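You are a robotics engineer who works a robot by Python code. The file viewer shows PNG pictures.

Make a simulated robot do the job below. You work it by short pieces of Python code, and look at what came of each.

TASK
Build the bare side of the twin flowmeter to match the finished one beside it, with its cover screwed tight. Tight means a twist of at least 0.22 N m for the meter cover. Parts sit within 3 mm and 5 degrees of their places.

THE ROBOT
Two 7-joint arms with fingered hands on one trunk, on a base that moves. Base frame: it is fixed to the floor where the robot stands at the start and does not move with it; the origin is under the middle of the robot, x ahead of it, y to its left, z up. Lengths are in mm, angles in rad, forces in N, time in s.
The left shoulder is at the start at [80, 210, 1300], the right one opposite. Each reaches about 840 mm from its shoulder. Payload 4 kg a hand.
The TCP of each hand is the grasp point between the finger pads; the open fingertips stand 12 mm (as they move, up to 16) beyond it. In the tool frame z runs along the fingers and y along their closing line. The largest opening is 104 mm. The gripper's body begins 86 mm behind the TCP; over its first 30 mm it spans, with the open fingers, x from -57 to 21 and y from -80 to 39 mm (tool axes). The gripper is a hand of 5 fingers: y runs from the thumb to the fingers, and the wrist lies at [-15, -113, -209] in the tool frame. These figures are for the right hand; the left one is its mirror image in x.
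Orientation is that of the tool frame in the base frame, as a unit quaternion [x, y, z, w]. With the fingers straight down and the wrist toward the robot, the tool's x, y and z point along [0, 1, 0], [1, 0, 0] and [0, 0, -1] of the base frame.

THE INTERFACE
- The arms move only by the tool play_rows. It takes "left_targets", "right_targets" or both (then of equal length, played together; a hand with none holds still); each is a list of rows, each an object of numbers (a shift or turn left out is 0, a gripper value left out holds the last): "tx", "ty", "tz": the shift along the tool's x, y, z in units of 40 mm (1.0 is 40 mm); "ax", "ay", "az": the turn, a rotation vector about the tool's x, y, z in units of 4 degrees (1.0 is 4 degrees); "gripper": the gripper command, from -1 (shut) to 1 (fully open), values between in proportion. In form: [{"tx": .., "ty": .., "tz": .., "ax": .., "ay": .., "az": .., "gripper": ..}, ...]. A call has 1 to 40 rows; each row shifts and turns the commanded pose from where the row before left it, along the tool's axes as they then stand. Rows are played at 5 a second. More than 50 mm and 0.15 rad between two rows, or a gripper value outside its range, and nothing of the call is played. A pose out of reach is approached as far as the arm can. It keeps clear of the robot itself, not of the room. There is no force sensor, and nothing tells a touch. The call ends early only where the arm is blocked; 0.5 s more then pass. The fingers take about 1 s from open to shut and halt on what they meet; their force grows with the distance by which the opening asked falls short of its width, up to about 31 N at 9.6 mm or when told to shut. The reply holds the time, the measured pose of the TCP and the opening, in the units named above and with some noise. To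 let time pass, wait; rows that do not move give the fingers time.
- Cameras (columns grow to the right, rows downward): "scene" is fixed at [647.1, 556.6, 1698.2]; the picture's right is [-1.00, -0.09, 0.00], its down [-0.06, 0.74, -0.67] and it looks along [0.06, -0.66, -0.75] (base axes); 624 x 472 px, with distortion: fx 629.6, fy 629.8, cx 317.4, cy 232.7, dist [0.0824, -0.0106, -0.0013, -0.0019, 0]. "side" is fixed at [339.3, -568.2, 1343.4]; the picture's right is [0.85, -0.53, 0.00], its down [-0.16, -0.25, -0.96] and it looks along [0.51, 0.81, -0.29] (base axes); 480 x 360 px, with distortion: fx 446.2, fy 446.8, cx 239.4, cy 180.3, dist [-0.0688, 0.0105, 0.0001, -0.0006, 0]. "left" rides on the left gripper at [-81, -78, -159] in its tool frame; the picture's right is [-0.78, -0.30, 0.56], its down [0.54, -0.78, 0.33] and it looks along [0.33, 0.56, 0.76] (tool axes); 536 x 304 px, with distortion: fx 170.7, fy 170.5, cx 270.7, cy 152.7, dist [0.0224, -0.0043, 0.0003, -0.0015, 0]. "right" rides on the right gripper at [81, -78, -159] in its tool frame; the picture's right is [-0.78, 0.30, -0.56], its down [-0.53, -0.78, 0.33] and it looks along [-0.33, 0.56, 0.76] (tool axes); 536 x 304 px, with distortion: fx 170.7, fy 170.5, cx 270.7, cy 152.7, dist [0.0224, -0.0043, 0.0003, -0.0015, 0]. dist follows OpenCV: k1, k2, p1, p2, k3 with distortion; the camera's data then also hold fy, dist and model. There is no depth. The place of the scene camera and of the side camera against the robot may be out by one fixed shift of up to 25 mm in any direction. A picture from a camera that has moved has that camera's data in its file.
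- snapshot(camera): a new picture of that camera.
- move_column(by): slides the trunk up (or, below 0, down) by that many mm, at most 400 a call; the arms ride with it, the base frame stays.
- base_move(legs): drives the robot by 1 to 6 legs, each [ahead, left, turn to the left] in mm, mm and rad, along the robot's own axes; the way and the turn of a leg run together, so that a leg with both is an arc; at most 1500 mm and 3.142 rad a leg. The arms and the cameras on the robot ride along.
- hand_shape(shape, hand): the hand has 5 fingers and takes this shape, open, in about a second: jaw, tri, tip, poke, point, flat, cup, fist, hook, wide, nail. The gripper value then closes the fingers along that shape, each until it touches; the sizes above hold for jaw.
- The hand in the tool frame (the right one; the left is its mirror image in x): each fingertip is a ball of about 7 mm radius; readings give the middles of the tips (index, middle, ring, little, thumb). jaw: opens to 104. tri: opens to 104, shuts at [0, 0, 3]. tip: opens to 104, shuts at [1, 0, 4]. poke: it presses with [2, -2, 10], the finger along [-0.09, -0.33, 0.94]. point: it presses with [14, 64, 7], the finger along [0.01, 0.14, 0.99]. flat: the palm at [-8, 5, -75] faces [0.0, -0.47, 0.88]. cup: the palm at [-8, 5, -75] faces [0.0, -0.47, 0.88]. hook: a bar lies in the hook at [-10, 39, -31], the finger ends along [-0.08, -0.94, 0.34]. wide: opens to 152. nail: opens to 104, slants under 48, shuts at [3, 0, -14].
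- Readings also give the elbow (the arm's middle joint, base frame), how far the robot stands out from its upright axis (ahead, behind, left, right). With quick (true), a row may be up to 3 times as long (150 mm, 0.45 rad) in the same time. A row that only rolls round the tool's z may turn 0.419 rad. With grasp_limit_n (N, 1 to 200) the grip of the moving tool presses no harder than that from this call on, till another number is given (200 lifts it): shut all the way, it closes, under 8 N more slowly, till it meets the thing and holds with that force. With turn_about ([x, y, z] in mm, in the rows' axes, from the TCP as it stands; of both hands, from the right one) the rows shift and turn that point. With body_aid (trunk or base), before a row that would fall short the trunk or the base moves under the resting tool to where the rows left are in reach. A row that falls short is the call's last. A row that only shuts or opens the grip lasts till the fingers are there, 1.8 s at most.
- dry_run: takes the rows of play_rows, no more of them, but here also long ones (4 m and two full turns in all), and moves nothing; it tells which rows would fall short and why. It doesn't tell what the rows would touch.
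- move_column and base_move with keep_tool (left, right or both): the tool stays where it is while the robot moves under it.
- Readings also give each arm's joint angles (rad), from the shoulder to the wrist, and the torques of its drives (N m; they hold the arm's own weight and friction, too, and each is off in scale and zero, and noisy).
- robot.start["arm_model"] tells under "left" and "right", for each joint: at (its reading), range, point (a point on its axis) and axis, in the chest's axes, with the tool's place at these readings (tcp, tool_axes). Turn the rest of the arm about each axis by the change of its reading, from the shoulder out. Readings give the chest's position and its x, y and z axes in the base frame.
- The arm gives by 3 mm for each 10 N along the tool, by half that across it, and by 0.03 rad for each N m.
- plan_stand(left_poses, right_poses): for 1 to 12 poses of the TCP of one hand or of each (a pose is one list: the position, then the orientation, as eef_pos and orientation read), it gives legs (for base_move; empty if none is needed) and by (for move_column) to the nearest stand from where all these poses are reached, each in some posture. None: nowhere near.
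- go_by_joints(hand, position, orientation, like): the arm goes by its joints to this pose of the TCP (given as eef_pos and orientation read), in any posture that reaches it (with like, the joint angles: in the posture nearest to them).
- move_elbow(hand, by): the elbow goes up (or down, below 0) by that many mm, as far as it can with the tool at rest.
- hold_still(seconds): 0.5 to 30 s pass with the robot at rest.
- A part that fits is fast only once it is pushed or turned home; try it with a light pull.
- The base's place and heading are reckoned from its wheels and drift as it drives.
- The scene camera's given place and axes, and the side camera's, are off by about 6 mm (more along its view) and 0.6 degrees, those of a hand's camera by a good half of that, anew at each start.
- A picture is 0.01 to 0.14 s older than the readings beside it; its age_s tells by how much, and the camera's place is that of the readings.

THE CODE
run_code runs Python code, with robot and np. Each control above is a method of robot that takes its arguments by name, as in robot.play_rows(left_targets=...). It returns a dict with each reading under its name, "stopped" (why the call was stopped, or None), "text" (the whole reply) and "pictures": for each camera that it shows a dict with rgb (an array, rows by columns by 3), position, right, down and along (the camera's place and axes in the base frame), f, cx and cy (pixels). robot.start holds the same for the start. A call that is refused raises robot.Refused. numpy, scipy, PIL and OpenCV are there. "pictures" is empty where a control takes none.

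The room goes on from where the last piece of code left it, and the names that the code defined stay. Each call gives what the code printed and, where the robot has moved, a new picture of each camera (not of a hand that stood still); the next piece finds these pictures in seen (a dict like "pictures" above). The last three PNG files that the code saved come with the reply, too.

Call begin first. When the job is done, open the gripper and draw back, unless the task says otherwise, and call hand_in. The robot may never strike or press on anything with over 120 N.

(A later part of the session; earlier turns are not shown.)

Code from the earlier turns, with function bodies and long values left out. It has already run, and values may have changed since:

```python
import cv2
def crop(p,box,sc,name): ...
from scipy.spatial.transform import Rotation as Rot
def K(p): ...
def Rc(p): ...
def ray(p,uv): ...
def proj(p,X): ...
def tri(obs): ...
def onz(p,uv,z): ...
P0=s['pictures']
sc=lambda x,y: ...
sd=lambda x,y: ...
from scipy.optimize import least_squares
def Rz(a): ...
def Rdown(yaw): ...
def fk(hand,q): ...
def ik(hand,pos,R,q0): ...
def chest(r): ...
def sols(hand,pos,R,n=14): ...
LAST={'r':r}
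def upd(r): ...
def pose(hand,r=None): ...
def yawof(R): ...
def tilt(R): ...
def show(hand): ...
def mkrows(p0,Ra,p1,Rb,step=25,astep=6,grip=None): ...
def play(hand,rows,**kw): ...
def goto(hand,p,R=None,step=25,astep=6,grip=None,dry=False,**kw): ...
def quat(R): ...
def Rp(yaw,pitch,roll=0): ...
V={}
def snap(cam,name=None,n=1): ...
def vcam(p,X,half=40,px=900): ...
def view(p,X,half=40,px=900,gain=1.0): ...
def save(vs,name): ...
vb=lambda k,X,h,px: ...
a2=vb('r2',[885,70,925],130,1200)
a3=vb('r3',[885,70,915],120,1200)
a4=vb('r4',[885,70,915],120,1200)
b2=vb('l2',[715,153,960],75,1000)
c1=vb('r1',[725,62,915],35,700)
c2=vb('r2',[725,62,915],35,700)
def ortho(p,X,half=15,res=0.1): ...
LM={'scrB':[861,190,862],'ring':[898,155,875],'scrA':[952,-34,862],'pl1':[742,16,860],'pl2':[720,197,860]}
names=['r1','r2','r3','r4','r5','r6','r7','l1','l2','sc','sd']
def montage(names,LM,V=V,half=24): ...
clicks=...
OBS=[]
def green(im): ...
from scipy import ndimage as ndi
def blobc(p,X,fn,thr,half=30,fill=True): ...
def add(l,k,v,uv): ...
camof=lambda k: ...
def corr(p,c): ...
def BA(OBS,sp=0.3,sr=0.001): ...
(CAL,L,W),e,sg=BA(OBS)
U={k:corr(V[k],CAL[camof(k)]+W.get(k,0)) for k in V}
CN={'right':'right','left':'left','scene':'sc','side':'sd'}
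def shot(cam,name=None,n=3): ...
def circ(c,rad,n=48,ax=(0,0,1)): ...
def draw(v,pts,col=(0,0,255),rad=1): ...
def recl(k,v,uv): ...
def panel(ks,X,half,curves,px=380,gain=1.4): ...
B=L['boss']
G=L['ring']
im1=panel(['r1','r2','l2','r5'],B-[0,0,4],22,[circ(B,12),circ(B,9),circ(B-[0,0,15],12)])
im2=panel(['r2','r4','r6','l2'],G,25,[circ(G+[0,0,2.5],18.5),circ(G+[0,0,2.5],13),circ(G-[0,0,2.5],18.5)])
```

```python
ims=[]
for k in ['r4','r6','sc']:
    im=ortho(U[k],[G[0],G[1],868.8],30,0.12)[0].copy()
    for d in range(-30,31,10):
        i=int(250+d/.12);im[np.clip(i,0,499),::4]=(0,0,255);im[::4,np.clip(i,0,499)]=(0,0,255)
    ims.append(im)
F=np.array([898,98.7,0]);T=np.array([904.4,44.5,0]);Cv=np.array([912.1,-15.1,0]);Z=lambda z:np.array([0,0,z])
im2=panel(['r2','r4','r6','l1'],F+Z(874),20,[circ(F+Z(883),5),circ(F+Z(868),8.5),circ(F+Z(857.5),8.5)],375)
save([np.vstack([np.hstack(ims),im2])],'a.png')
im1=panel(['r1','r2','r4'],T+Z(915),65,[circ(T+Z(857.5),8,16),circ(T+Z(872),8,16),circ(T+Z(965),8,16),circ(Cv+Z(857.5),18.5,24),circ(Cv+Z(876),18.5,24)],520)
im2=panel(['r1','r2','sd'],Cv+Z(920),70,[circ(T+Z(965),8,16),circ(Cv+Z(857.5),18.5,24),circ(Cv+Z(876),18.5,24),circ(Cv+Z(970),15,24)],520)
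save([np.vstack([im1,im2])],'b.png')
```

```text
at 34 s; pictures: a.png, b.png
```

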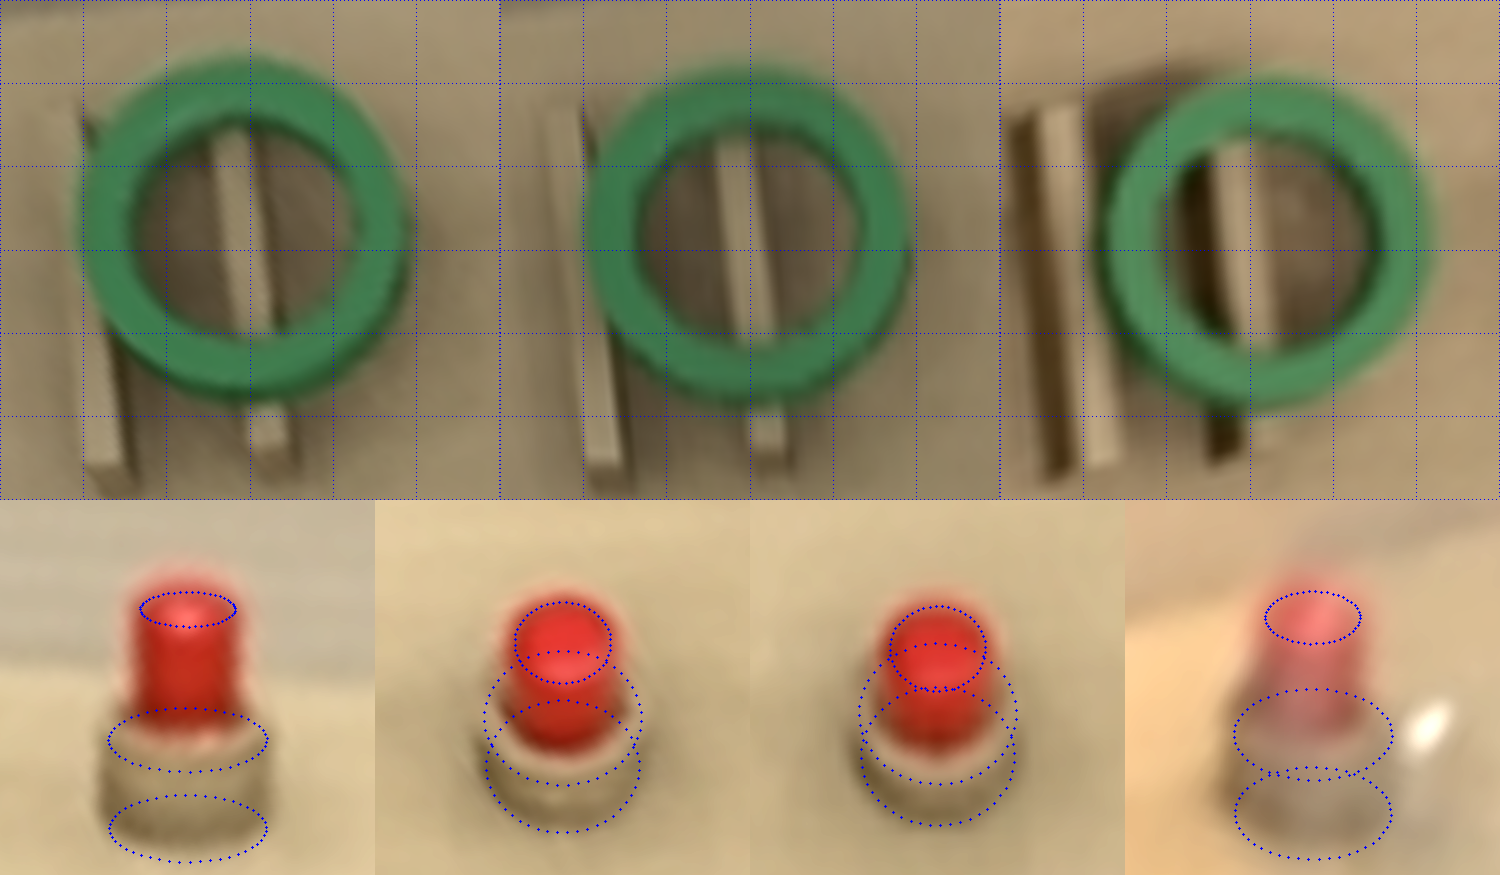

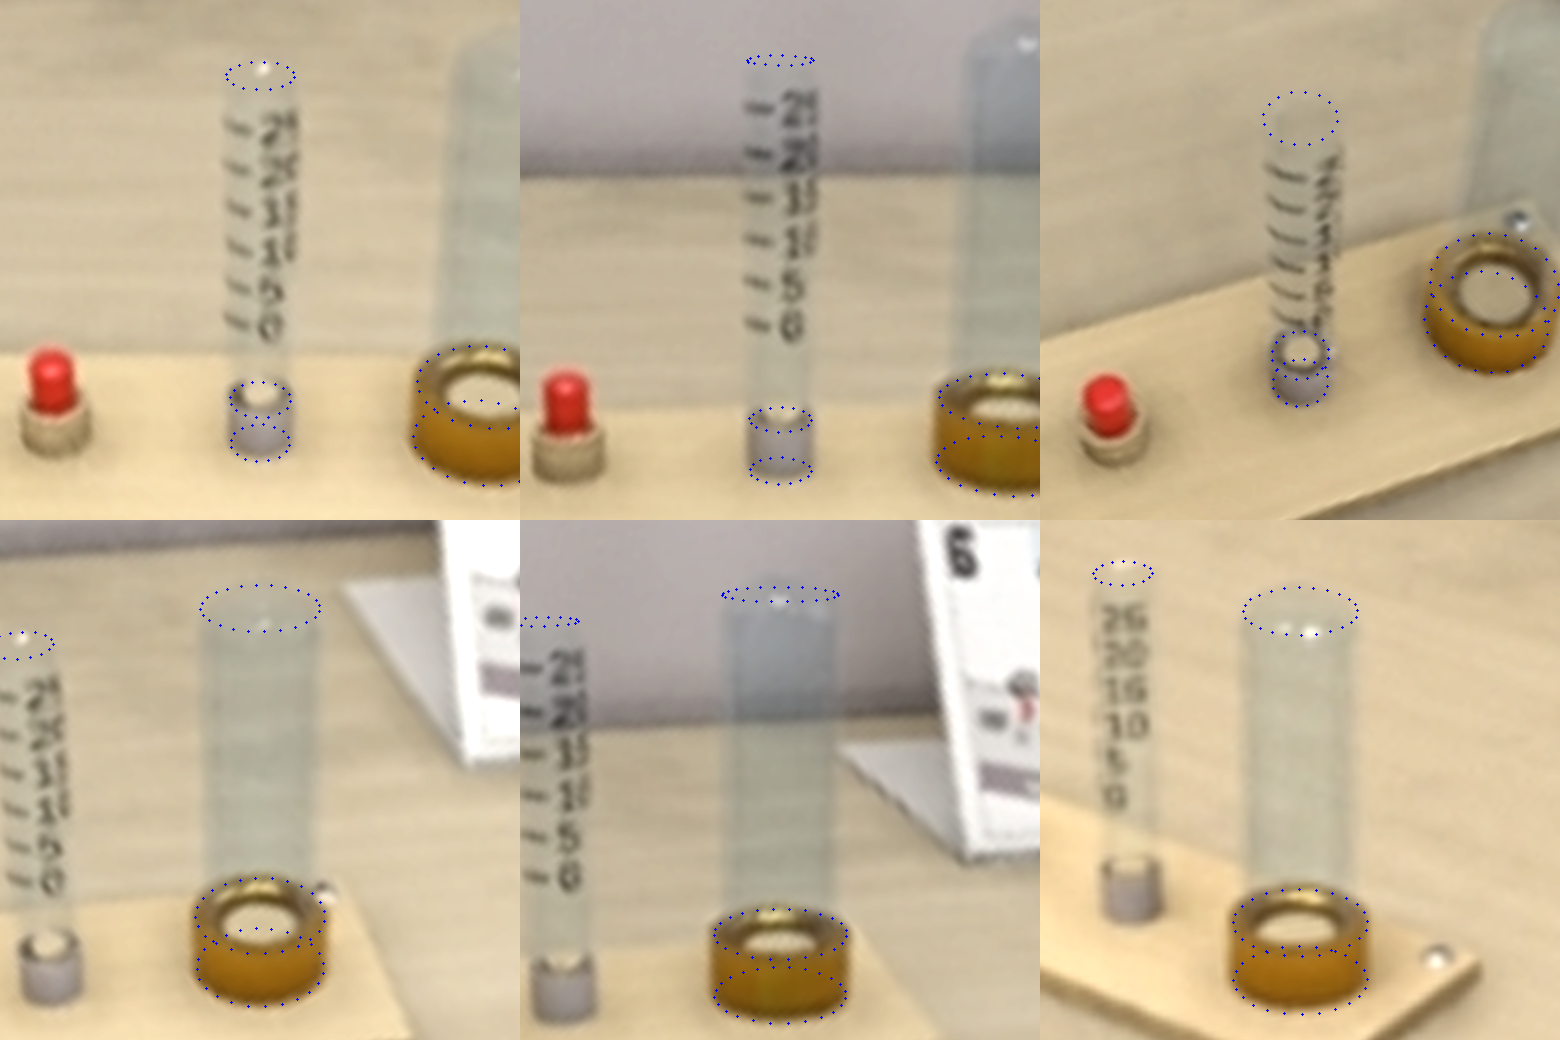

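```python
goto('right',[745,50,965],Rp(0,0))
def grip(hand,g,n=2,**kw): return play(hand,[dict(gripper=float(g))]+[dict(tx=0.0)]*(n-1),**kw)
ims=[]
for shp in ('tip','tri','nail'):
    upd(robot.hand_shape(shape=shp,hand='right'));print(shp,LAST['r']['right_width'],LAST['r']['right_fingertips'])
    for g in (0,-0.3,-0.6,-0.8):
        r=grip('right',g,4);print(' ',g,r['right_width'],r['right_fingertips'])
        if g in(-0.3,-0.8):
            p,R=pose('right');tips=p+np.array(r['right_fingertips'])@R.T
            a=view(shot('left',n=1),p+[0,0,15],60,380,1.6);b=view(shot('right',n=1),p+[0,0,15],60,380,1.6)
            draw(a,tips,(255,0,0),2);draw(b,tips,(255,0,0),2);ims.append(np.hstack([a['rgb'],b['rgb']]))
save([np.vstack([np.hstack(ims[i:i+2]) for i in (0,2,4)])],'a.png')
show('right')
```

```text
tip 92.9 [[0.2, 58.3, 1.8], [-8.8, -3.5, -46.2], [-24.5, -7.2, -52.2], [-35.8, -8.7, -59.3], [0.4, -59.0, 1.9]]
  0 51.5 [[-0.3, 32.5, 3.8], [-8.9, -4.3, -46.4], [-24.3, -7.4, -55.9], [-36.9, -8.2, -62.1], [0.3, -34.2, 3.2]]
  -0.3 38.3 [[0.1, 24.7, 3.5], [-9.7, -3.8, -46.8], [-24.5, -7.3, -54.9], [-36.3, -7.6, -62.1], [0.2, -26.4, 3.3]]
  -0.6 19.6 [[-0.1, 16.2, 3.5], [-9.7, -3.8, -46.8], [-24.5, -7.3, -54.9], [-36.8, -8.4, -62.3], [0.1, -18.3, 3.5]]
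  -0.8 11.2 [[0.5, 12.8, 4.3], [-9.7, -3.8, -46.8], [-24.5, -7.3, -54.9], [-36.8, -8.4, -62.3], [0.3, -13.1, 3.3]]
tri 97.3 [[7.6, 56.9, 4.3], [-8.6, 55.3, 4.6], [-24.5, -7.3, -54.9], [-36.8, -8.4, -62.3], [0.5, -58.7, 2.0]]
  0 51.1 [[8.4, 32.7, 4.0], [-7.7, 33.4, 3.8], [-24.5, -7.3, -54.9], [-35.8, -8.0, -61.1], [-0.3, -33.9, 3.6]]
  -0.3 38.0 [[9.1, 25.1, 4.1], [-8.1, 25.3, 3.2], [-24.5, -7.3, -54.9], [-36.2, -8.2, -60.7], [0.2, -26.6, 3.8]]
  -0.6 20.0 [[8.8, 16.4, 3.2], [-7.8, 16.3, 4.3], [-24.5, -7.3, -54.9], [-36.6, -8.7, -61.9], [0.4, -17.7, 2.8]]
  -0.8 10.5 [[8.1, 12.5, 3.0], [-9.0, 11.6, 3.9], [-25.7, -7.0, -56.0], [-37.2, -8.2, -62.2], [0.7, -13.5, 2.7]]
nail 100.8 [[0.5, 55.7, 2.8], [-8.7, -3.6, -43.6], [-25.7, -7.0, -56.0], [-37.2, -8.2, -62.2], [0.1, -58.0, 2.0]]
  0 51.4 [[0.5, 32.9, -10.6], [-8.7, -4.1, -48.0], [-25.7, -7.0, -56.0], [-37.2, -8.2, -62.2], [0.0, -34.2, -11.9]]
  -0.3 36.9 [[2.3, 25.3, -14.0], [-8.7, -4.1, -48.0], [-25.7, -7.0, -56.0], [-37.2, -8.2, -62.2], [1.7, -26.4, -15.6]]
  -0.6 21.0 [[3.0, 17.9, -14.0], [-8.2, -4.4, -46.1], [-25.7, -7.0, -56.0], [-37.2, -8.2, -62.2], [3.5, -18.0, -15.4]]
  -0.8 10.7 [[2.6, 11.7, -13.8], [-8.2, -4.4, -46.1], [-25.7, -7.0, -56.0], [-36.1, -8.0, -62.3], [2.7, -13.5, -14.3]]
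right pos [744.5  46.9 964. ] yaw 0.2 z [   -6.    -3. -1000.] w 10.7 q [0.632, 1.004, -1.663, 1.868, 0.393, -1.442, 1.244] elb [549.5, -251.2, 1138.1] t 59.6
at 60 s; pictures: scene, right, side, a.png
```

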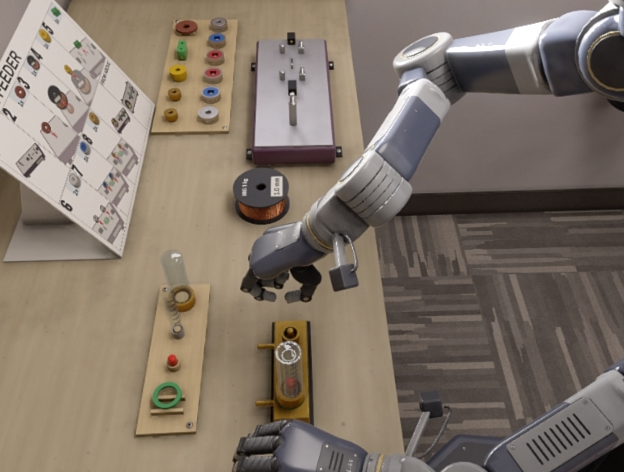

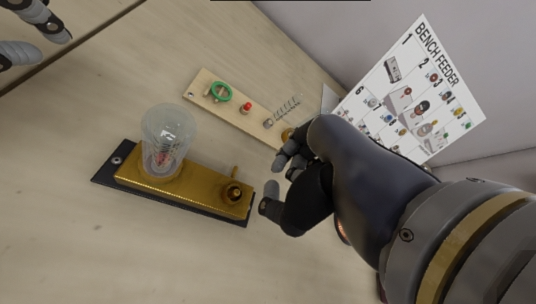

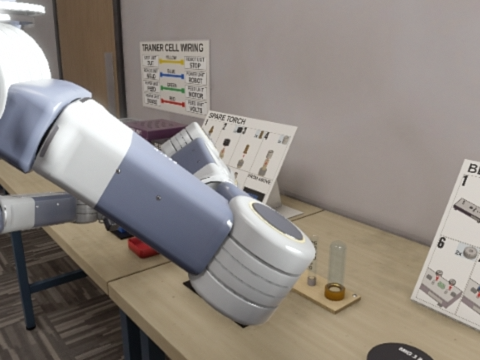

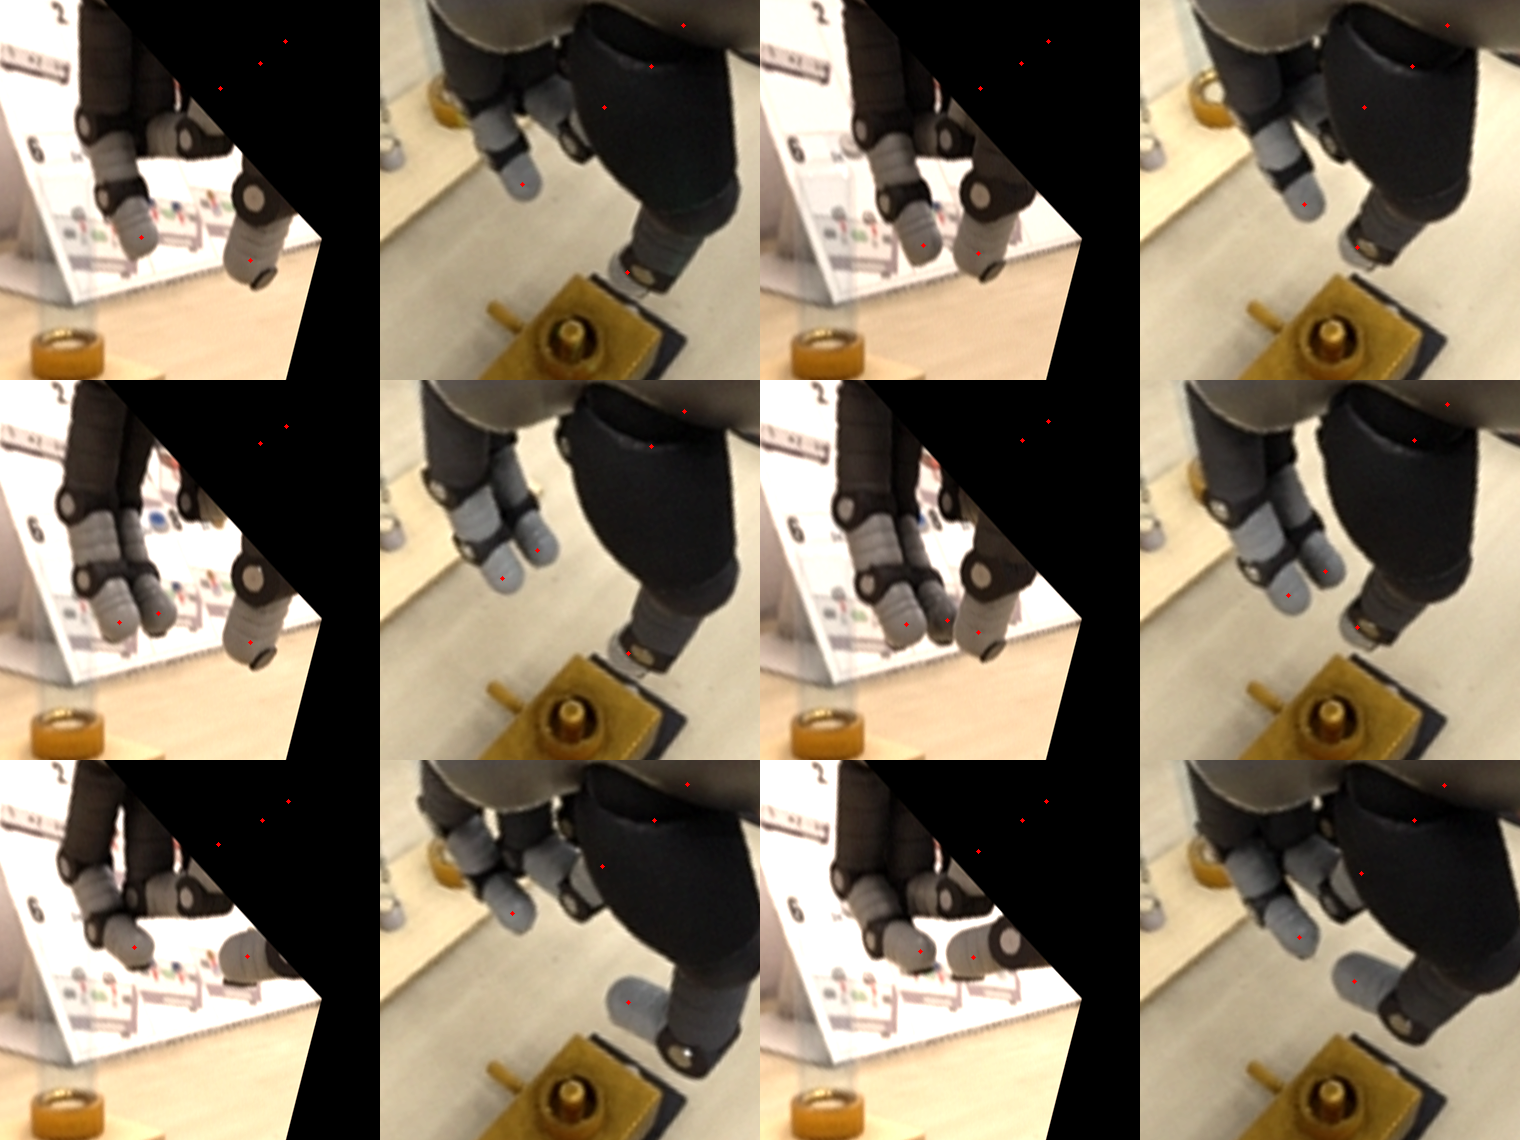

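```python
def perr(hand,p,R):
    p0,Ra=pose(hand);return np.array(p)-p0,np.degrees(Rot.from_matrix(R@Ra.T).as_rotvec())
def fine(hand,p,R,tol=0.4,atol=0.25,n=5,gain=0.8,verb=False):
    for i in range(n):
        e,a=perr(hand,p,R)
        if verb: print('  err',e,a)
        if np.abs(e).max()<tol and np.abs(a).max()<atol: break
        p0,Ra=pose(hand)
        play(hand,mkrows(p0,Ra,p0+gain*e,Rot.from_rotvec(np.radians(a)*gain).as_matrix()@Ra,10,3)+[dict(tx=0.0)])
    e,a=perr(hand,p,R);print('fine err',e,a)
def tips(hand='right'):
    p,R=pose(hand);return p+np.array(LAST['r'][hand+'_fingertips'])@R.T
gw=lambda w:w/52-1
goto('right',[760,40,1060],Rdown(0))
upd(robot.hand_shape(shape='tip',hand='right'))
goto('right',[G[0],G[1],1060],Rdown(30),grip=gw(48));show('right')
goto('right',[G[0],G[1],905],Rdown(30),step=20)
fine('right',[G[0],G[1],905],Rdown(30),verb=True);show('right');print(LAST['r']['right_fingertips'])
u=shot('right','g1');t=tips()
cur=[circ(G+Z(2.2),19),circ(G+Z(2.2),13.5),t]
save([panel([u,shot('scene'),shot('left')],G+Z(15),45,cur,500)],'a.png')
```

```text
right pos [ 894.   153.4 1060.7] yaw 30.3 z [    1.     2. -1000.] w 46.8 q [0.195, 1.319, -1.286, 1.176, 0.969, -1.126, 0.426] elb [632.9, -163.5, 1217.4] t 64.1
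  err [-0.16 -1.46 -0.8 ] [-0.16 -0.04  0.26]
  err [ 0.44 -0.36 -0.8 ] [-0.21 -0.14 -0.25]
  err [ 0.34 -0.46  0.6 ] [ 0.3  -0.17  0.26]
  err [-0.36  0.54 -0.4 ] [ 0.37  0.18 -0.41]
  err [-0.06  0.04 -0.3 ] [-0.3   0.17  0.26]
fine err [-0.16  0.44 -0.6 ] [-0.3   0.17  0.26]
right pos [893.9 150.1 905.6] yaw 29.7 z [    3.     5. -1000.] w 46.8 q [0.164, 1.052, -1.395, 0.986, 0.799, -0.808, 0.408] elb [609.3, -149.1, 1151.1] t 69.6
[[-0.3, 30.7, 4.1], [-8.2, -4.4, -46.1], [-25.4, -7.6, -54.9], [-37.3, -8.4, -61.7], [-0.3, -31.4, 2.8]]
at 70 s; pictures: scene, right, side, a.png
```

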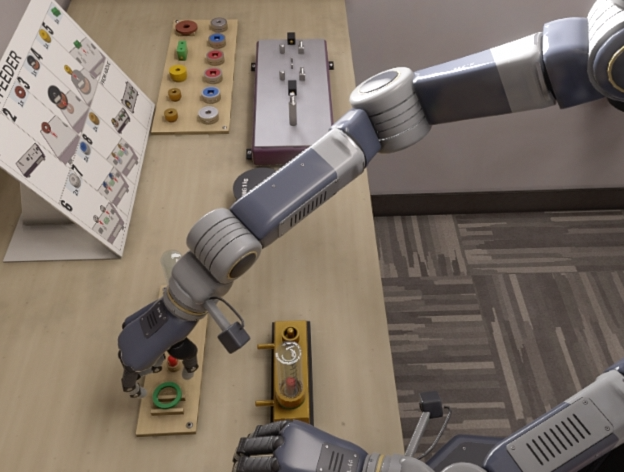

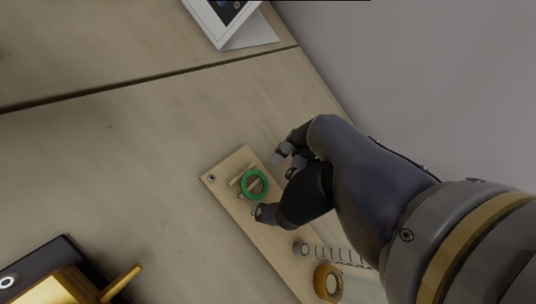

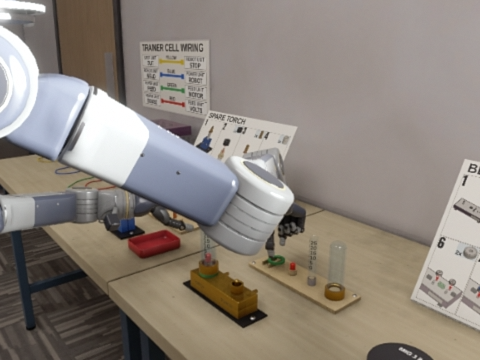

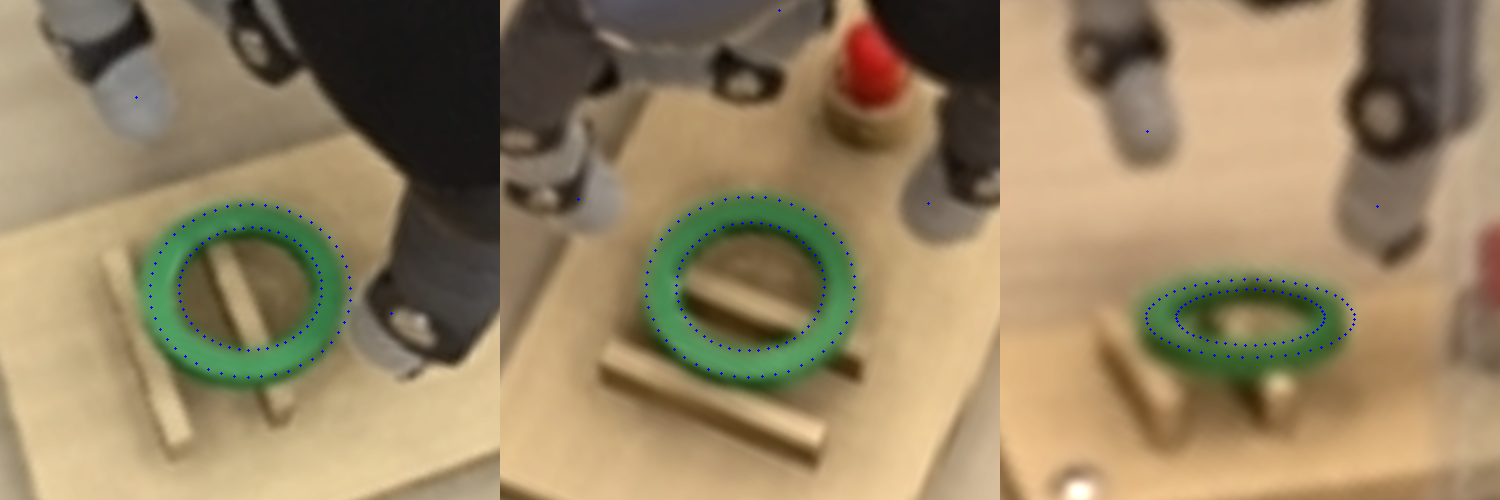

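```python
def ringat(u,X,z=None): return onz(u,blobc(u,X,green,0.1)[0],X[2] if z is None else z)
for u in (U['g1'],shot('scene'),shot('left')): print(ringat(u,G)-G)
G1=ringat(U['g1'],G)
fine('right',[G1[0],G1[1],886],Rdown(30),gain=1,n=2);show('right')
u=shot('right','g2');t=tips()
print(ringat(u,G)-G)
cur=[circ(G1+Z(2.2),19),circ(G1+Z(2.2),13.5),t]
save([panel([u,shot('scene'),shot('left')],G+Z(5),40,cur,500)],'a.png')
```

```text
[-0.09  1.56  0.  ]
[-0.08 -0.11  0.  ]
[1.15 1.38 0.  ]
fine err [1.75 1.2  1.4 ] [0.11 0.2  0.26]
right pos [891.9 150.9 884.6] yaw 29.7 z [    3.    -2. -1000.] w 46.8 q [0.145, 1.035, -1.419, 0.942, 0.791, -0.766, 0.417] elb [605.6, -143.4, 1142.5] t 70.9
[ 1.33 -0.28  0.  ]
at 71 s; pictures: scene, right, side, a.png
```

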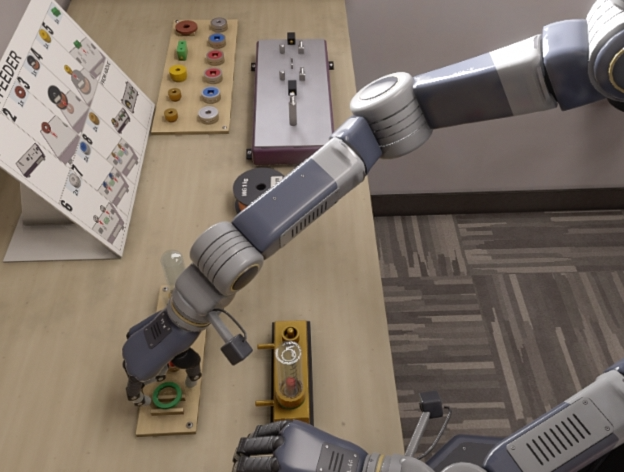

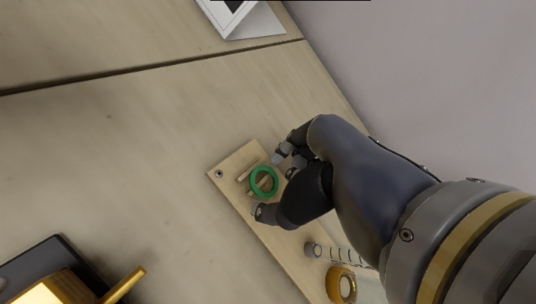

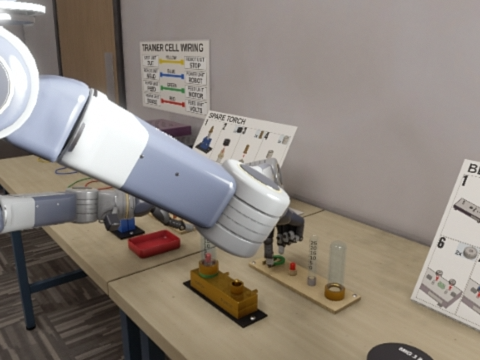

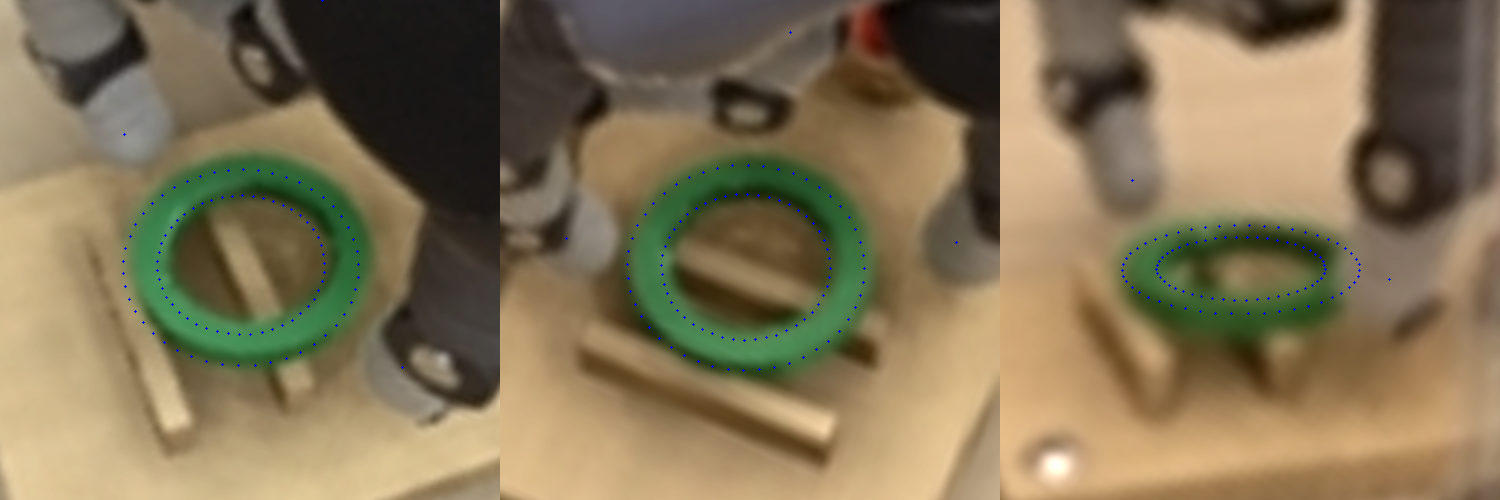

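```python
for i in range(8):
    r=upd(robot.hold_still(seconds=0.5));p,R=pose('right')
    q=robot.snapshot(camera='right')['pictures']['right'];u=corr(q,CAL['right'])
    print(p,np.degrees(Rot.from_matrix(R@Rdown(30).T).as_rotvec()),r['right_orientation'],q['position'],np.round(q['along']*1000,1),blobc(u,G,green,.1)[0],ringat(u,G)-G,r['chest position'])
```

```text
[892.  151.  884.9] [-0.06 -0.1  -0.26] [0.502, 0.865, 0.0, 0.001] [ 783.9  182.8 1045.3] [ 650.2  -16.6 -759.5] [263.19 180.94] [ 1.37 -0.32  0.  ] [279.3, 123.8, 1299.4]
[892.1 151.  884.9] [-0.21 -0.14 -0.26] [0.502, 0.865, -0.001, 0.002] [ 783.9  182.8 1045.3] [ 650.3  -16.6 -759.5] [263.16 180.98] [ 1.33 -0.34  0.  ] [279.3, 123.8, 1299.4]
[892.  151.  884.9] [-0.06 -0.1  -0.26] [0.502, 0.865, 0.0, 0.001] [ 783.9  182.8 1045.3] [ 650.2  -16.6 -759.5] [263.16 180.93] [ 1.33 -0.29  0.  ] [279.3, 123.8, 1299.4]
[892.  151.  884.9] [-0.06 -0.1  -0.26] [0.502, 0.865, 0.0, 0.001] [ 783.9  182.8 1045.2] [ 650.2  -16.6 -759.5] [263.19 180.95] [ 1.29 -0.31  0.  ] [279.3, 123.8, 1299.4]
[892.  151.  884.9] [-0.06 -0.1  -0.26] [0.502, 0.865, 0.0, 0.001] [ 783.9  182.8 1045.2] [ 650.2  -16.6 -759.5] [263.18 180.94] [ 1.29 -0.3   0.  ] [279.3, 123.8, 1299.4]
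[892.  151.  884.9] [-0.06 -0.1  -0.26] [0.502, 0.865, 0.0, 0.001] [ 783.9  182.8 1045.2] [ 650.2  -16.6 -759.5] [263.18 180.95] [ 1.28 -0.3   0.  ] [279.3, 123.8, 1299.4]
[892.  151.  884.9] [-0.06 -0.1  -0.26] [0.502, 0.865, 0.0, 0.001] [ 783.9  182.8 1045.2] [ 650.2  -16.6 -759.5] [263.17 180.95] [ 1.28 -0.3   0.  ] [279.3, 123.8, 1299.4]
[892.  151.  884.9] [-0.06 -0.1  -0.26] [0.502, 0.865, 0.0, 0.001] [ 783.9  182.8 1045.2] [ 650.2  -16.6 -759.5] [263.16 180.95] [ 1.26 -0.3   0.  ] [279.3, 123.8, 1299.4]
at 75 s; pictures: scene, side
```

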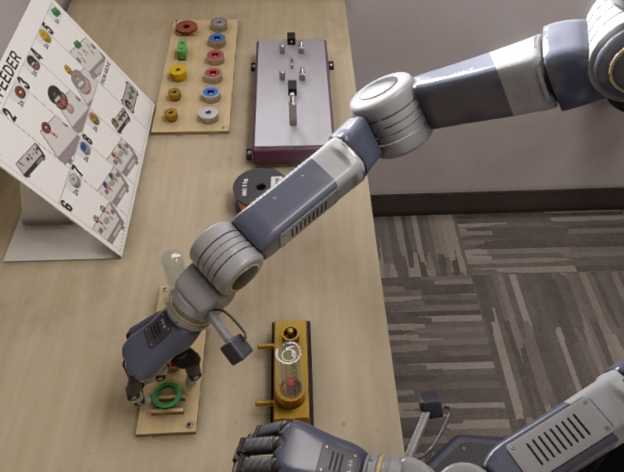

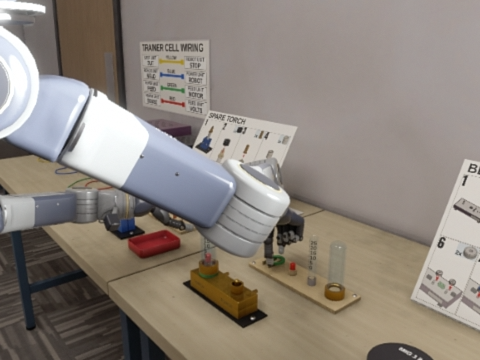

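```python
def rel(hand,d,step=10,rot=None,wait=1,grip=None,astep=3,**kw):
    p0,Ra=pose(hand);Rb=Ra if rot is None else Rot.from_rotvec(np.radians(rot)).as_matrix()@Ra
    return play(hand,mkrows(p0,Ra,p0+np.array(d,float),Rb,step,astep,grip)+[dict(tx=0.0)]*wait,**kw)
rel('right',[2.8,-0.5,-3],step=3);show('right')
rel('right',[0,0,-5.5],step=3);show('right')
u=shot('right','g3');t=tips()
print(ringat(u,G)-pose('right')[0],t[0],t[4])
cur=[t]
save([panel([u,shot('scene'),shot('left')],G+Z(5),40,cur,500)],'a.png')
```

```text
right pos [896.2 148.4 881.3] yaw 29.7 z [    2.    -4. -1000.] w 46.8 q [0.134, 1.035, -1.414, 0.918, 0.803, -0.754, 0.4] elb [607.1, -141.4, 1140.6] t 75.6
right pos [894.5 150.2 878. ] yaw 29.7 z [    2.    -1. -1000.] w 46.8 q [0.127, 1.028, -1.412, 0.904, 0.799, -0.742, 0.398] elb [605.5, -139.4, 1144.3] t 76.3
[-1.08 -0.14 -6.65] [921.31 165.17 873.93] [867.39 134.36 875.17]
at 76 s; pictures: scene, right, side, a.png
```

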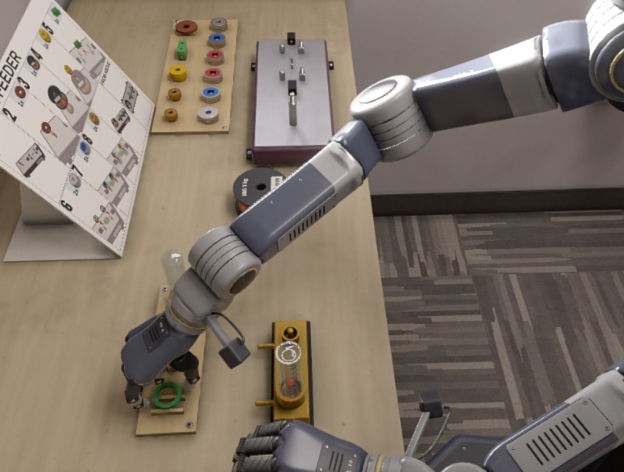

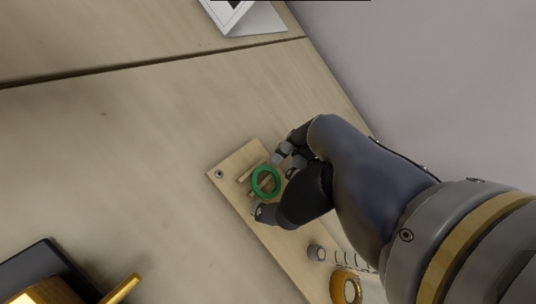

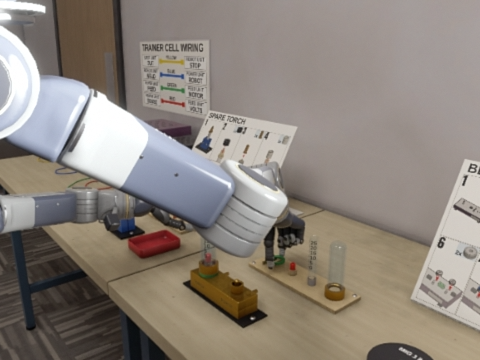

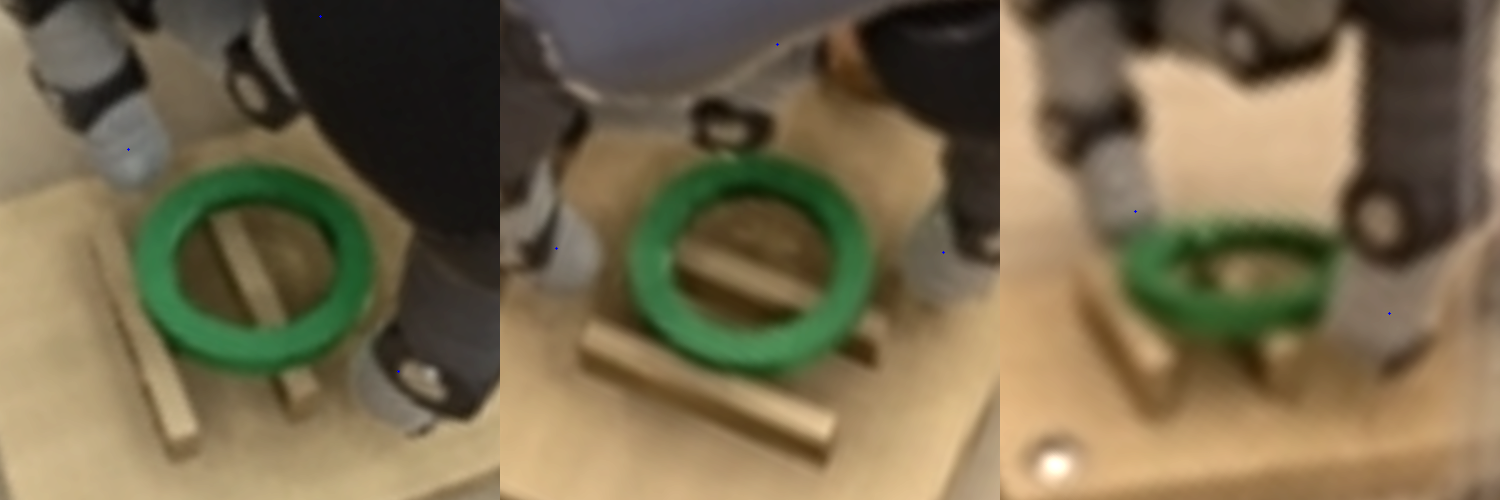

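```python
rel('right',[-0.4,0.7,-2.3],step=3);show('right')
u=shot('right','g4');t=tips()
print(ringat(u,G)-pose('right')[0],t[0],t[4])
im1=panel([u,shot('scene'),shot('left')],G+Z(5),40,[t],500)
r=grip('right',-1,4,grasp_limit_n=7);show('right');print(r['right_fingertips'])
u=shot('right','g5');t=tips()
print(ringat(u,G)-pose('right')[0],t[0],t[4])
im2=panel([u,shot('scene'),shot('left')],G+Z(5),40,[t],500)
save([np.vstack([im1,im2])],'a.png')
```

```text
right pos [897.  150.7 874.2] yaw 29.7 z [    2.    -1. -1000.] w 46.8 q [0.126, 1.023, -1.414, 0.901, 0.798, -0.737, 0.396] elb [606.7, -138.6, 1140.1] t 76.9
[-3.87 -1.31 -2.85] [923.81 165.67 870.13] [869.89 134.86 871.37]
right pos [895.9 151.2 875.1] yaw 29.7 z [    2.    -1. -1000.] w 30.4 q [0.126, 1.023, -1.414, 0.901, 0.798, -0.737, 0.396] elb [606.7, -138.6, 1140.1] t 78.7
[[-0.5, 21.7, 4.3], [-8.4, -3.7, -55.3], [-25.0, -7.3, -62.8], [-35.9, -8.8, -68.2], [-0.7, -25.3, 3.4]]
[-3.16 -1.98 -3.75] [915.   161.53 870.82] [874.29 138.04 871.68]
at 79 s; pictures: scene, right, side, a.png
```

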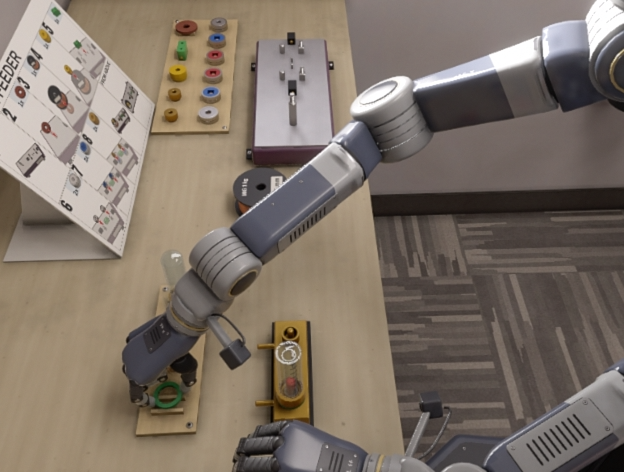

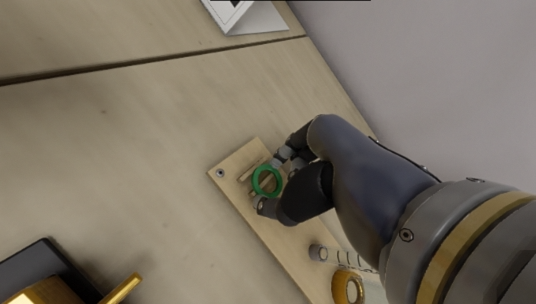

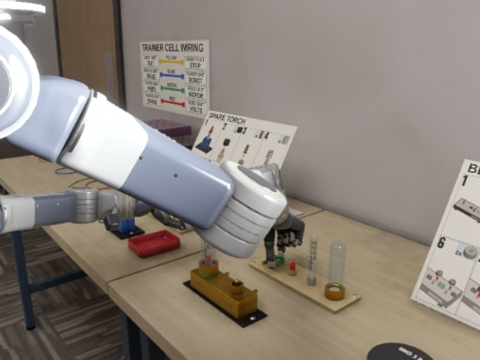

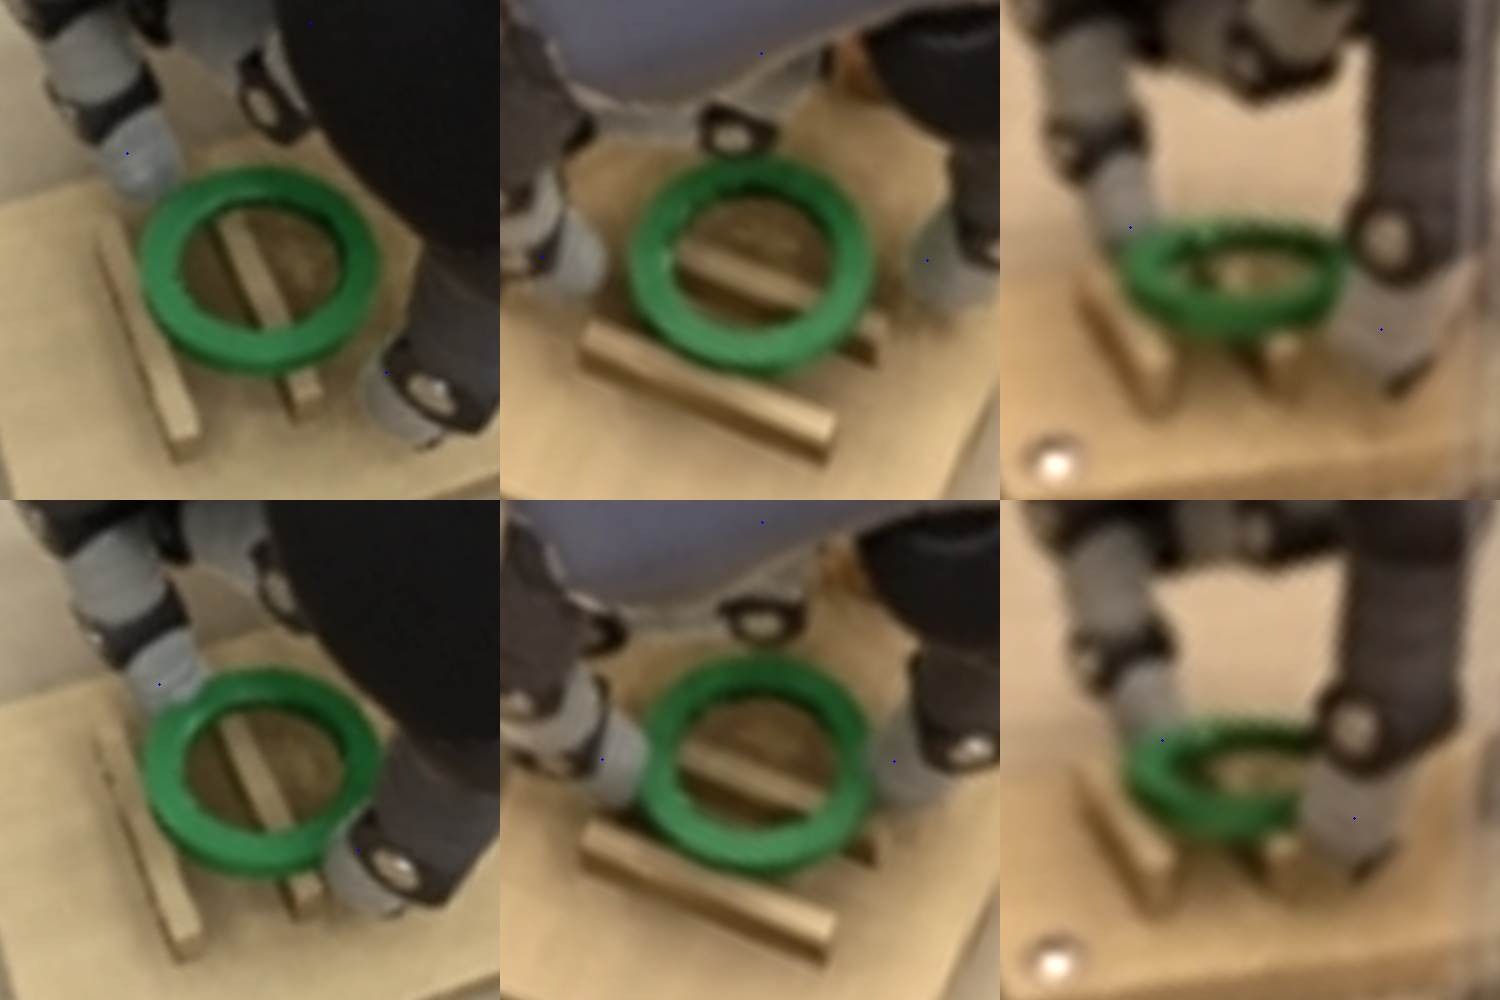

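```python
rel('right',[0,0,8],step=3);show('right')
rel('right',[0,0,22],step=8);show('right');print(LAST['r']['right_fingertips'])
u=shot('right','g6');t=tips();p=pose('right')[0]
print(blobc(U['g5'],G,green,.1)[0],blobc(u,p,green,.1)[0])
save([panel([u,shot('scene'),shot('left')],p,40,[t],500)],'a.png')
```

```text
right pos [895.6 150.3 883.5] yaw 29.7 z [    2.    -4. -1000.] w 32.1 q [0.133, 1.033, -1.407, 0.922, 0.798, -0.759, 0.4] elb [607.0, -139.2, 1141.1] t 79.8
right pos [895.2 150.2 905.9] yaw 29.7 z [    1.    -5. -1000.] w 32.1 q [0.155, 1.072, -1.414, 0.979, 0.813, -0.808, 0.419] elb [609.5, -149.7, 1152.6] t 80.9
[[-1.0, 23.7, 4.4], [-8.5, -2.7, -53.7], [-24.8, -5.5, -61.2], [-36.4, -7.2, -67.9], [0.0, -25.7, 3.3]]
[266.47 180.56] [266.46 180.76]
at 81 s; pictures: scene, right, side, a.png
```

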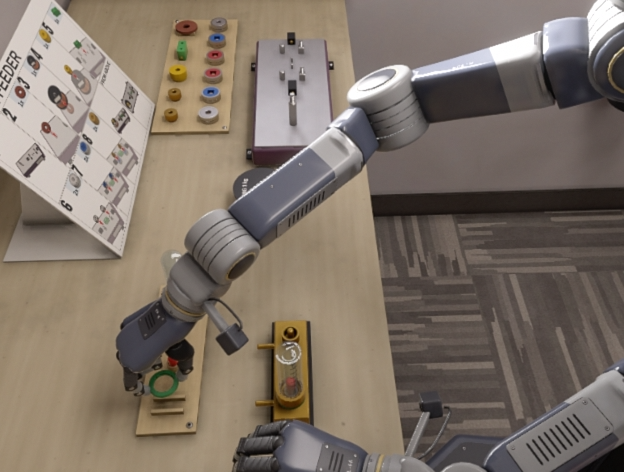

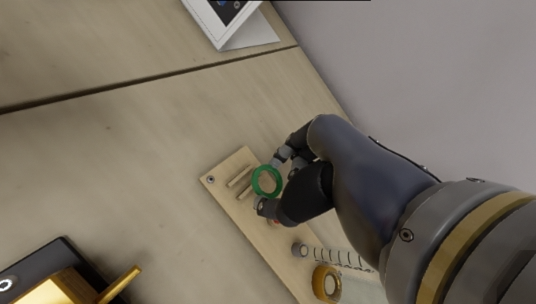

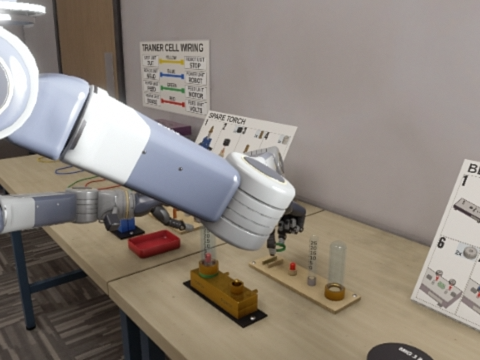

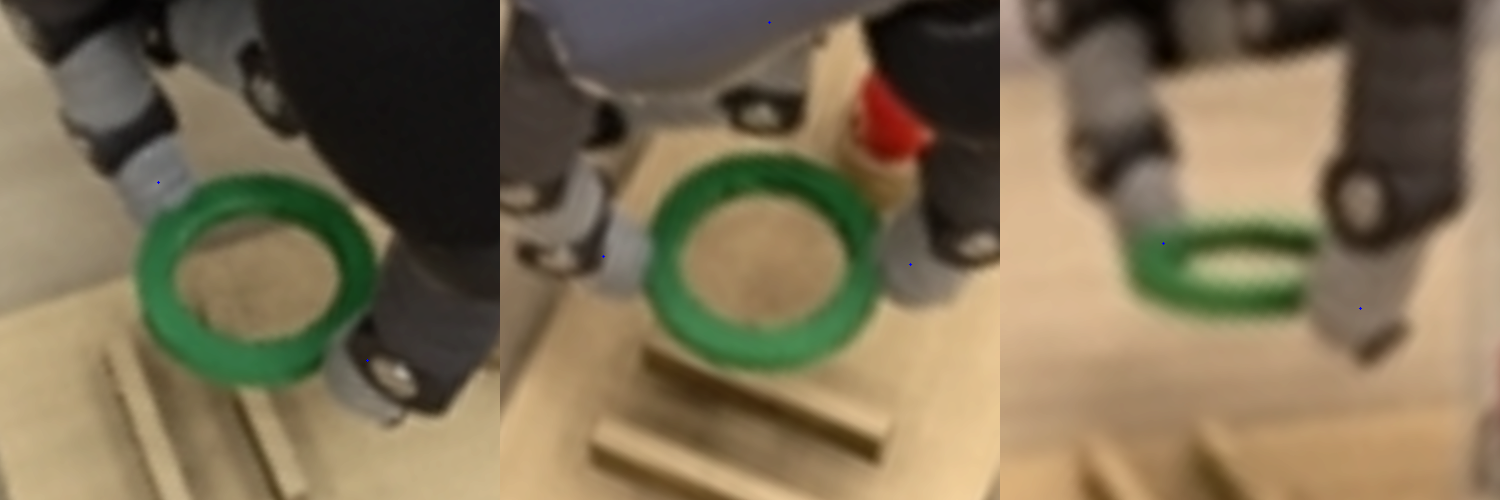

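```python
rel('right',[0,0,150],step=25,wait=0)
goto('right',[B[0]+1,B[1]+1,1055],Rdown(55),step=20,astep=4);show('right')
goto('right',[B[0]+1,B[1]+1,932],Rdown(55),step=15);play('right',[dict(tx=0.0)]);show('right')
def three(n=3): return [shot('right',n=n),shot('scene',n=n),shot('left',n=n)]
us=three();p=pose('right')[0]
cur=[circ(B,12.5),circ(B,9.2)]
save([panel(us,B+Z(10),35,cur,500,1.6)],'a.png')
print(tri([(u,blobc(u,p-Z(3),green,.12,24)[0]) for u in us]))
```

```text
right pos [ 733.5   59.2 1054.1] yaw 55.0 z [    5.     9. -1000.] w 32.1 q [0.775, 1.15, -1.388, 1.861, 1.18, -1.194, 0.033] elb [535.8, -291.2, 1172.0] t 85.3
right pos [734.3  59.9 933.2] yaw 55.1 z [    4.    -1. -1000.] w 32.1 q [0.843, 0.932, -1.635, 1.71, 0.986, -0.958, -0.101] elb [499.4, -282.0, 1122.4] t 87.8
(array([730.73,  60.87, 930.73]), [1.8, 2.3, 2.2])
at 88 s; pictures: scene, right, side, a.png
```

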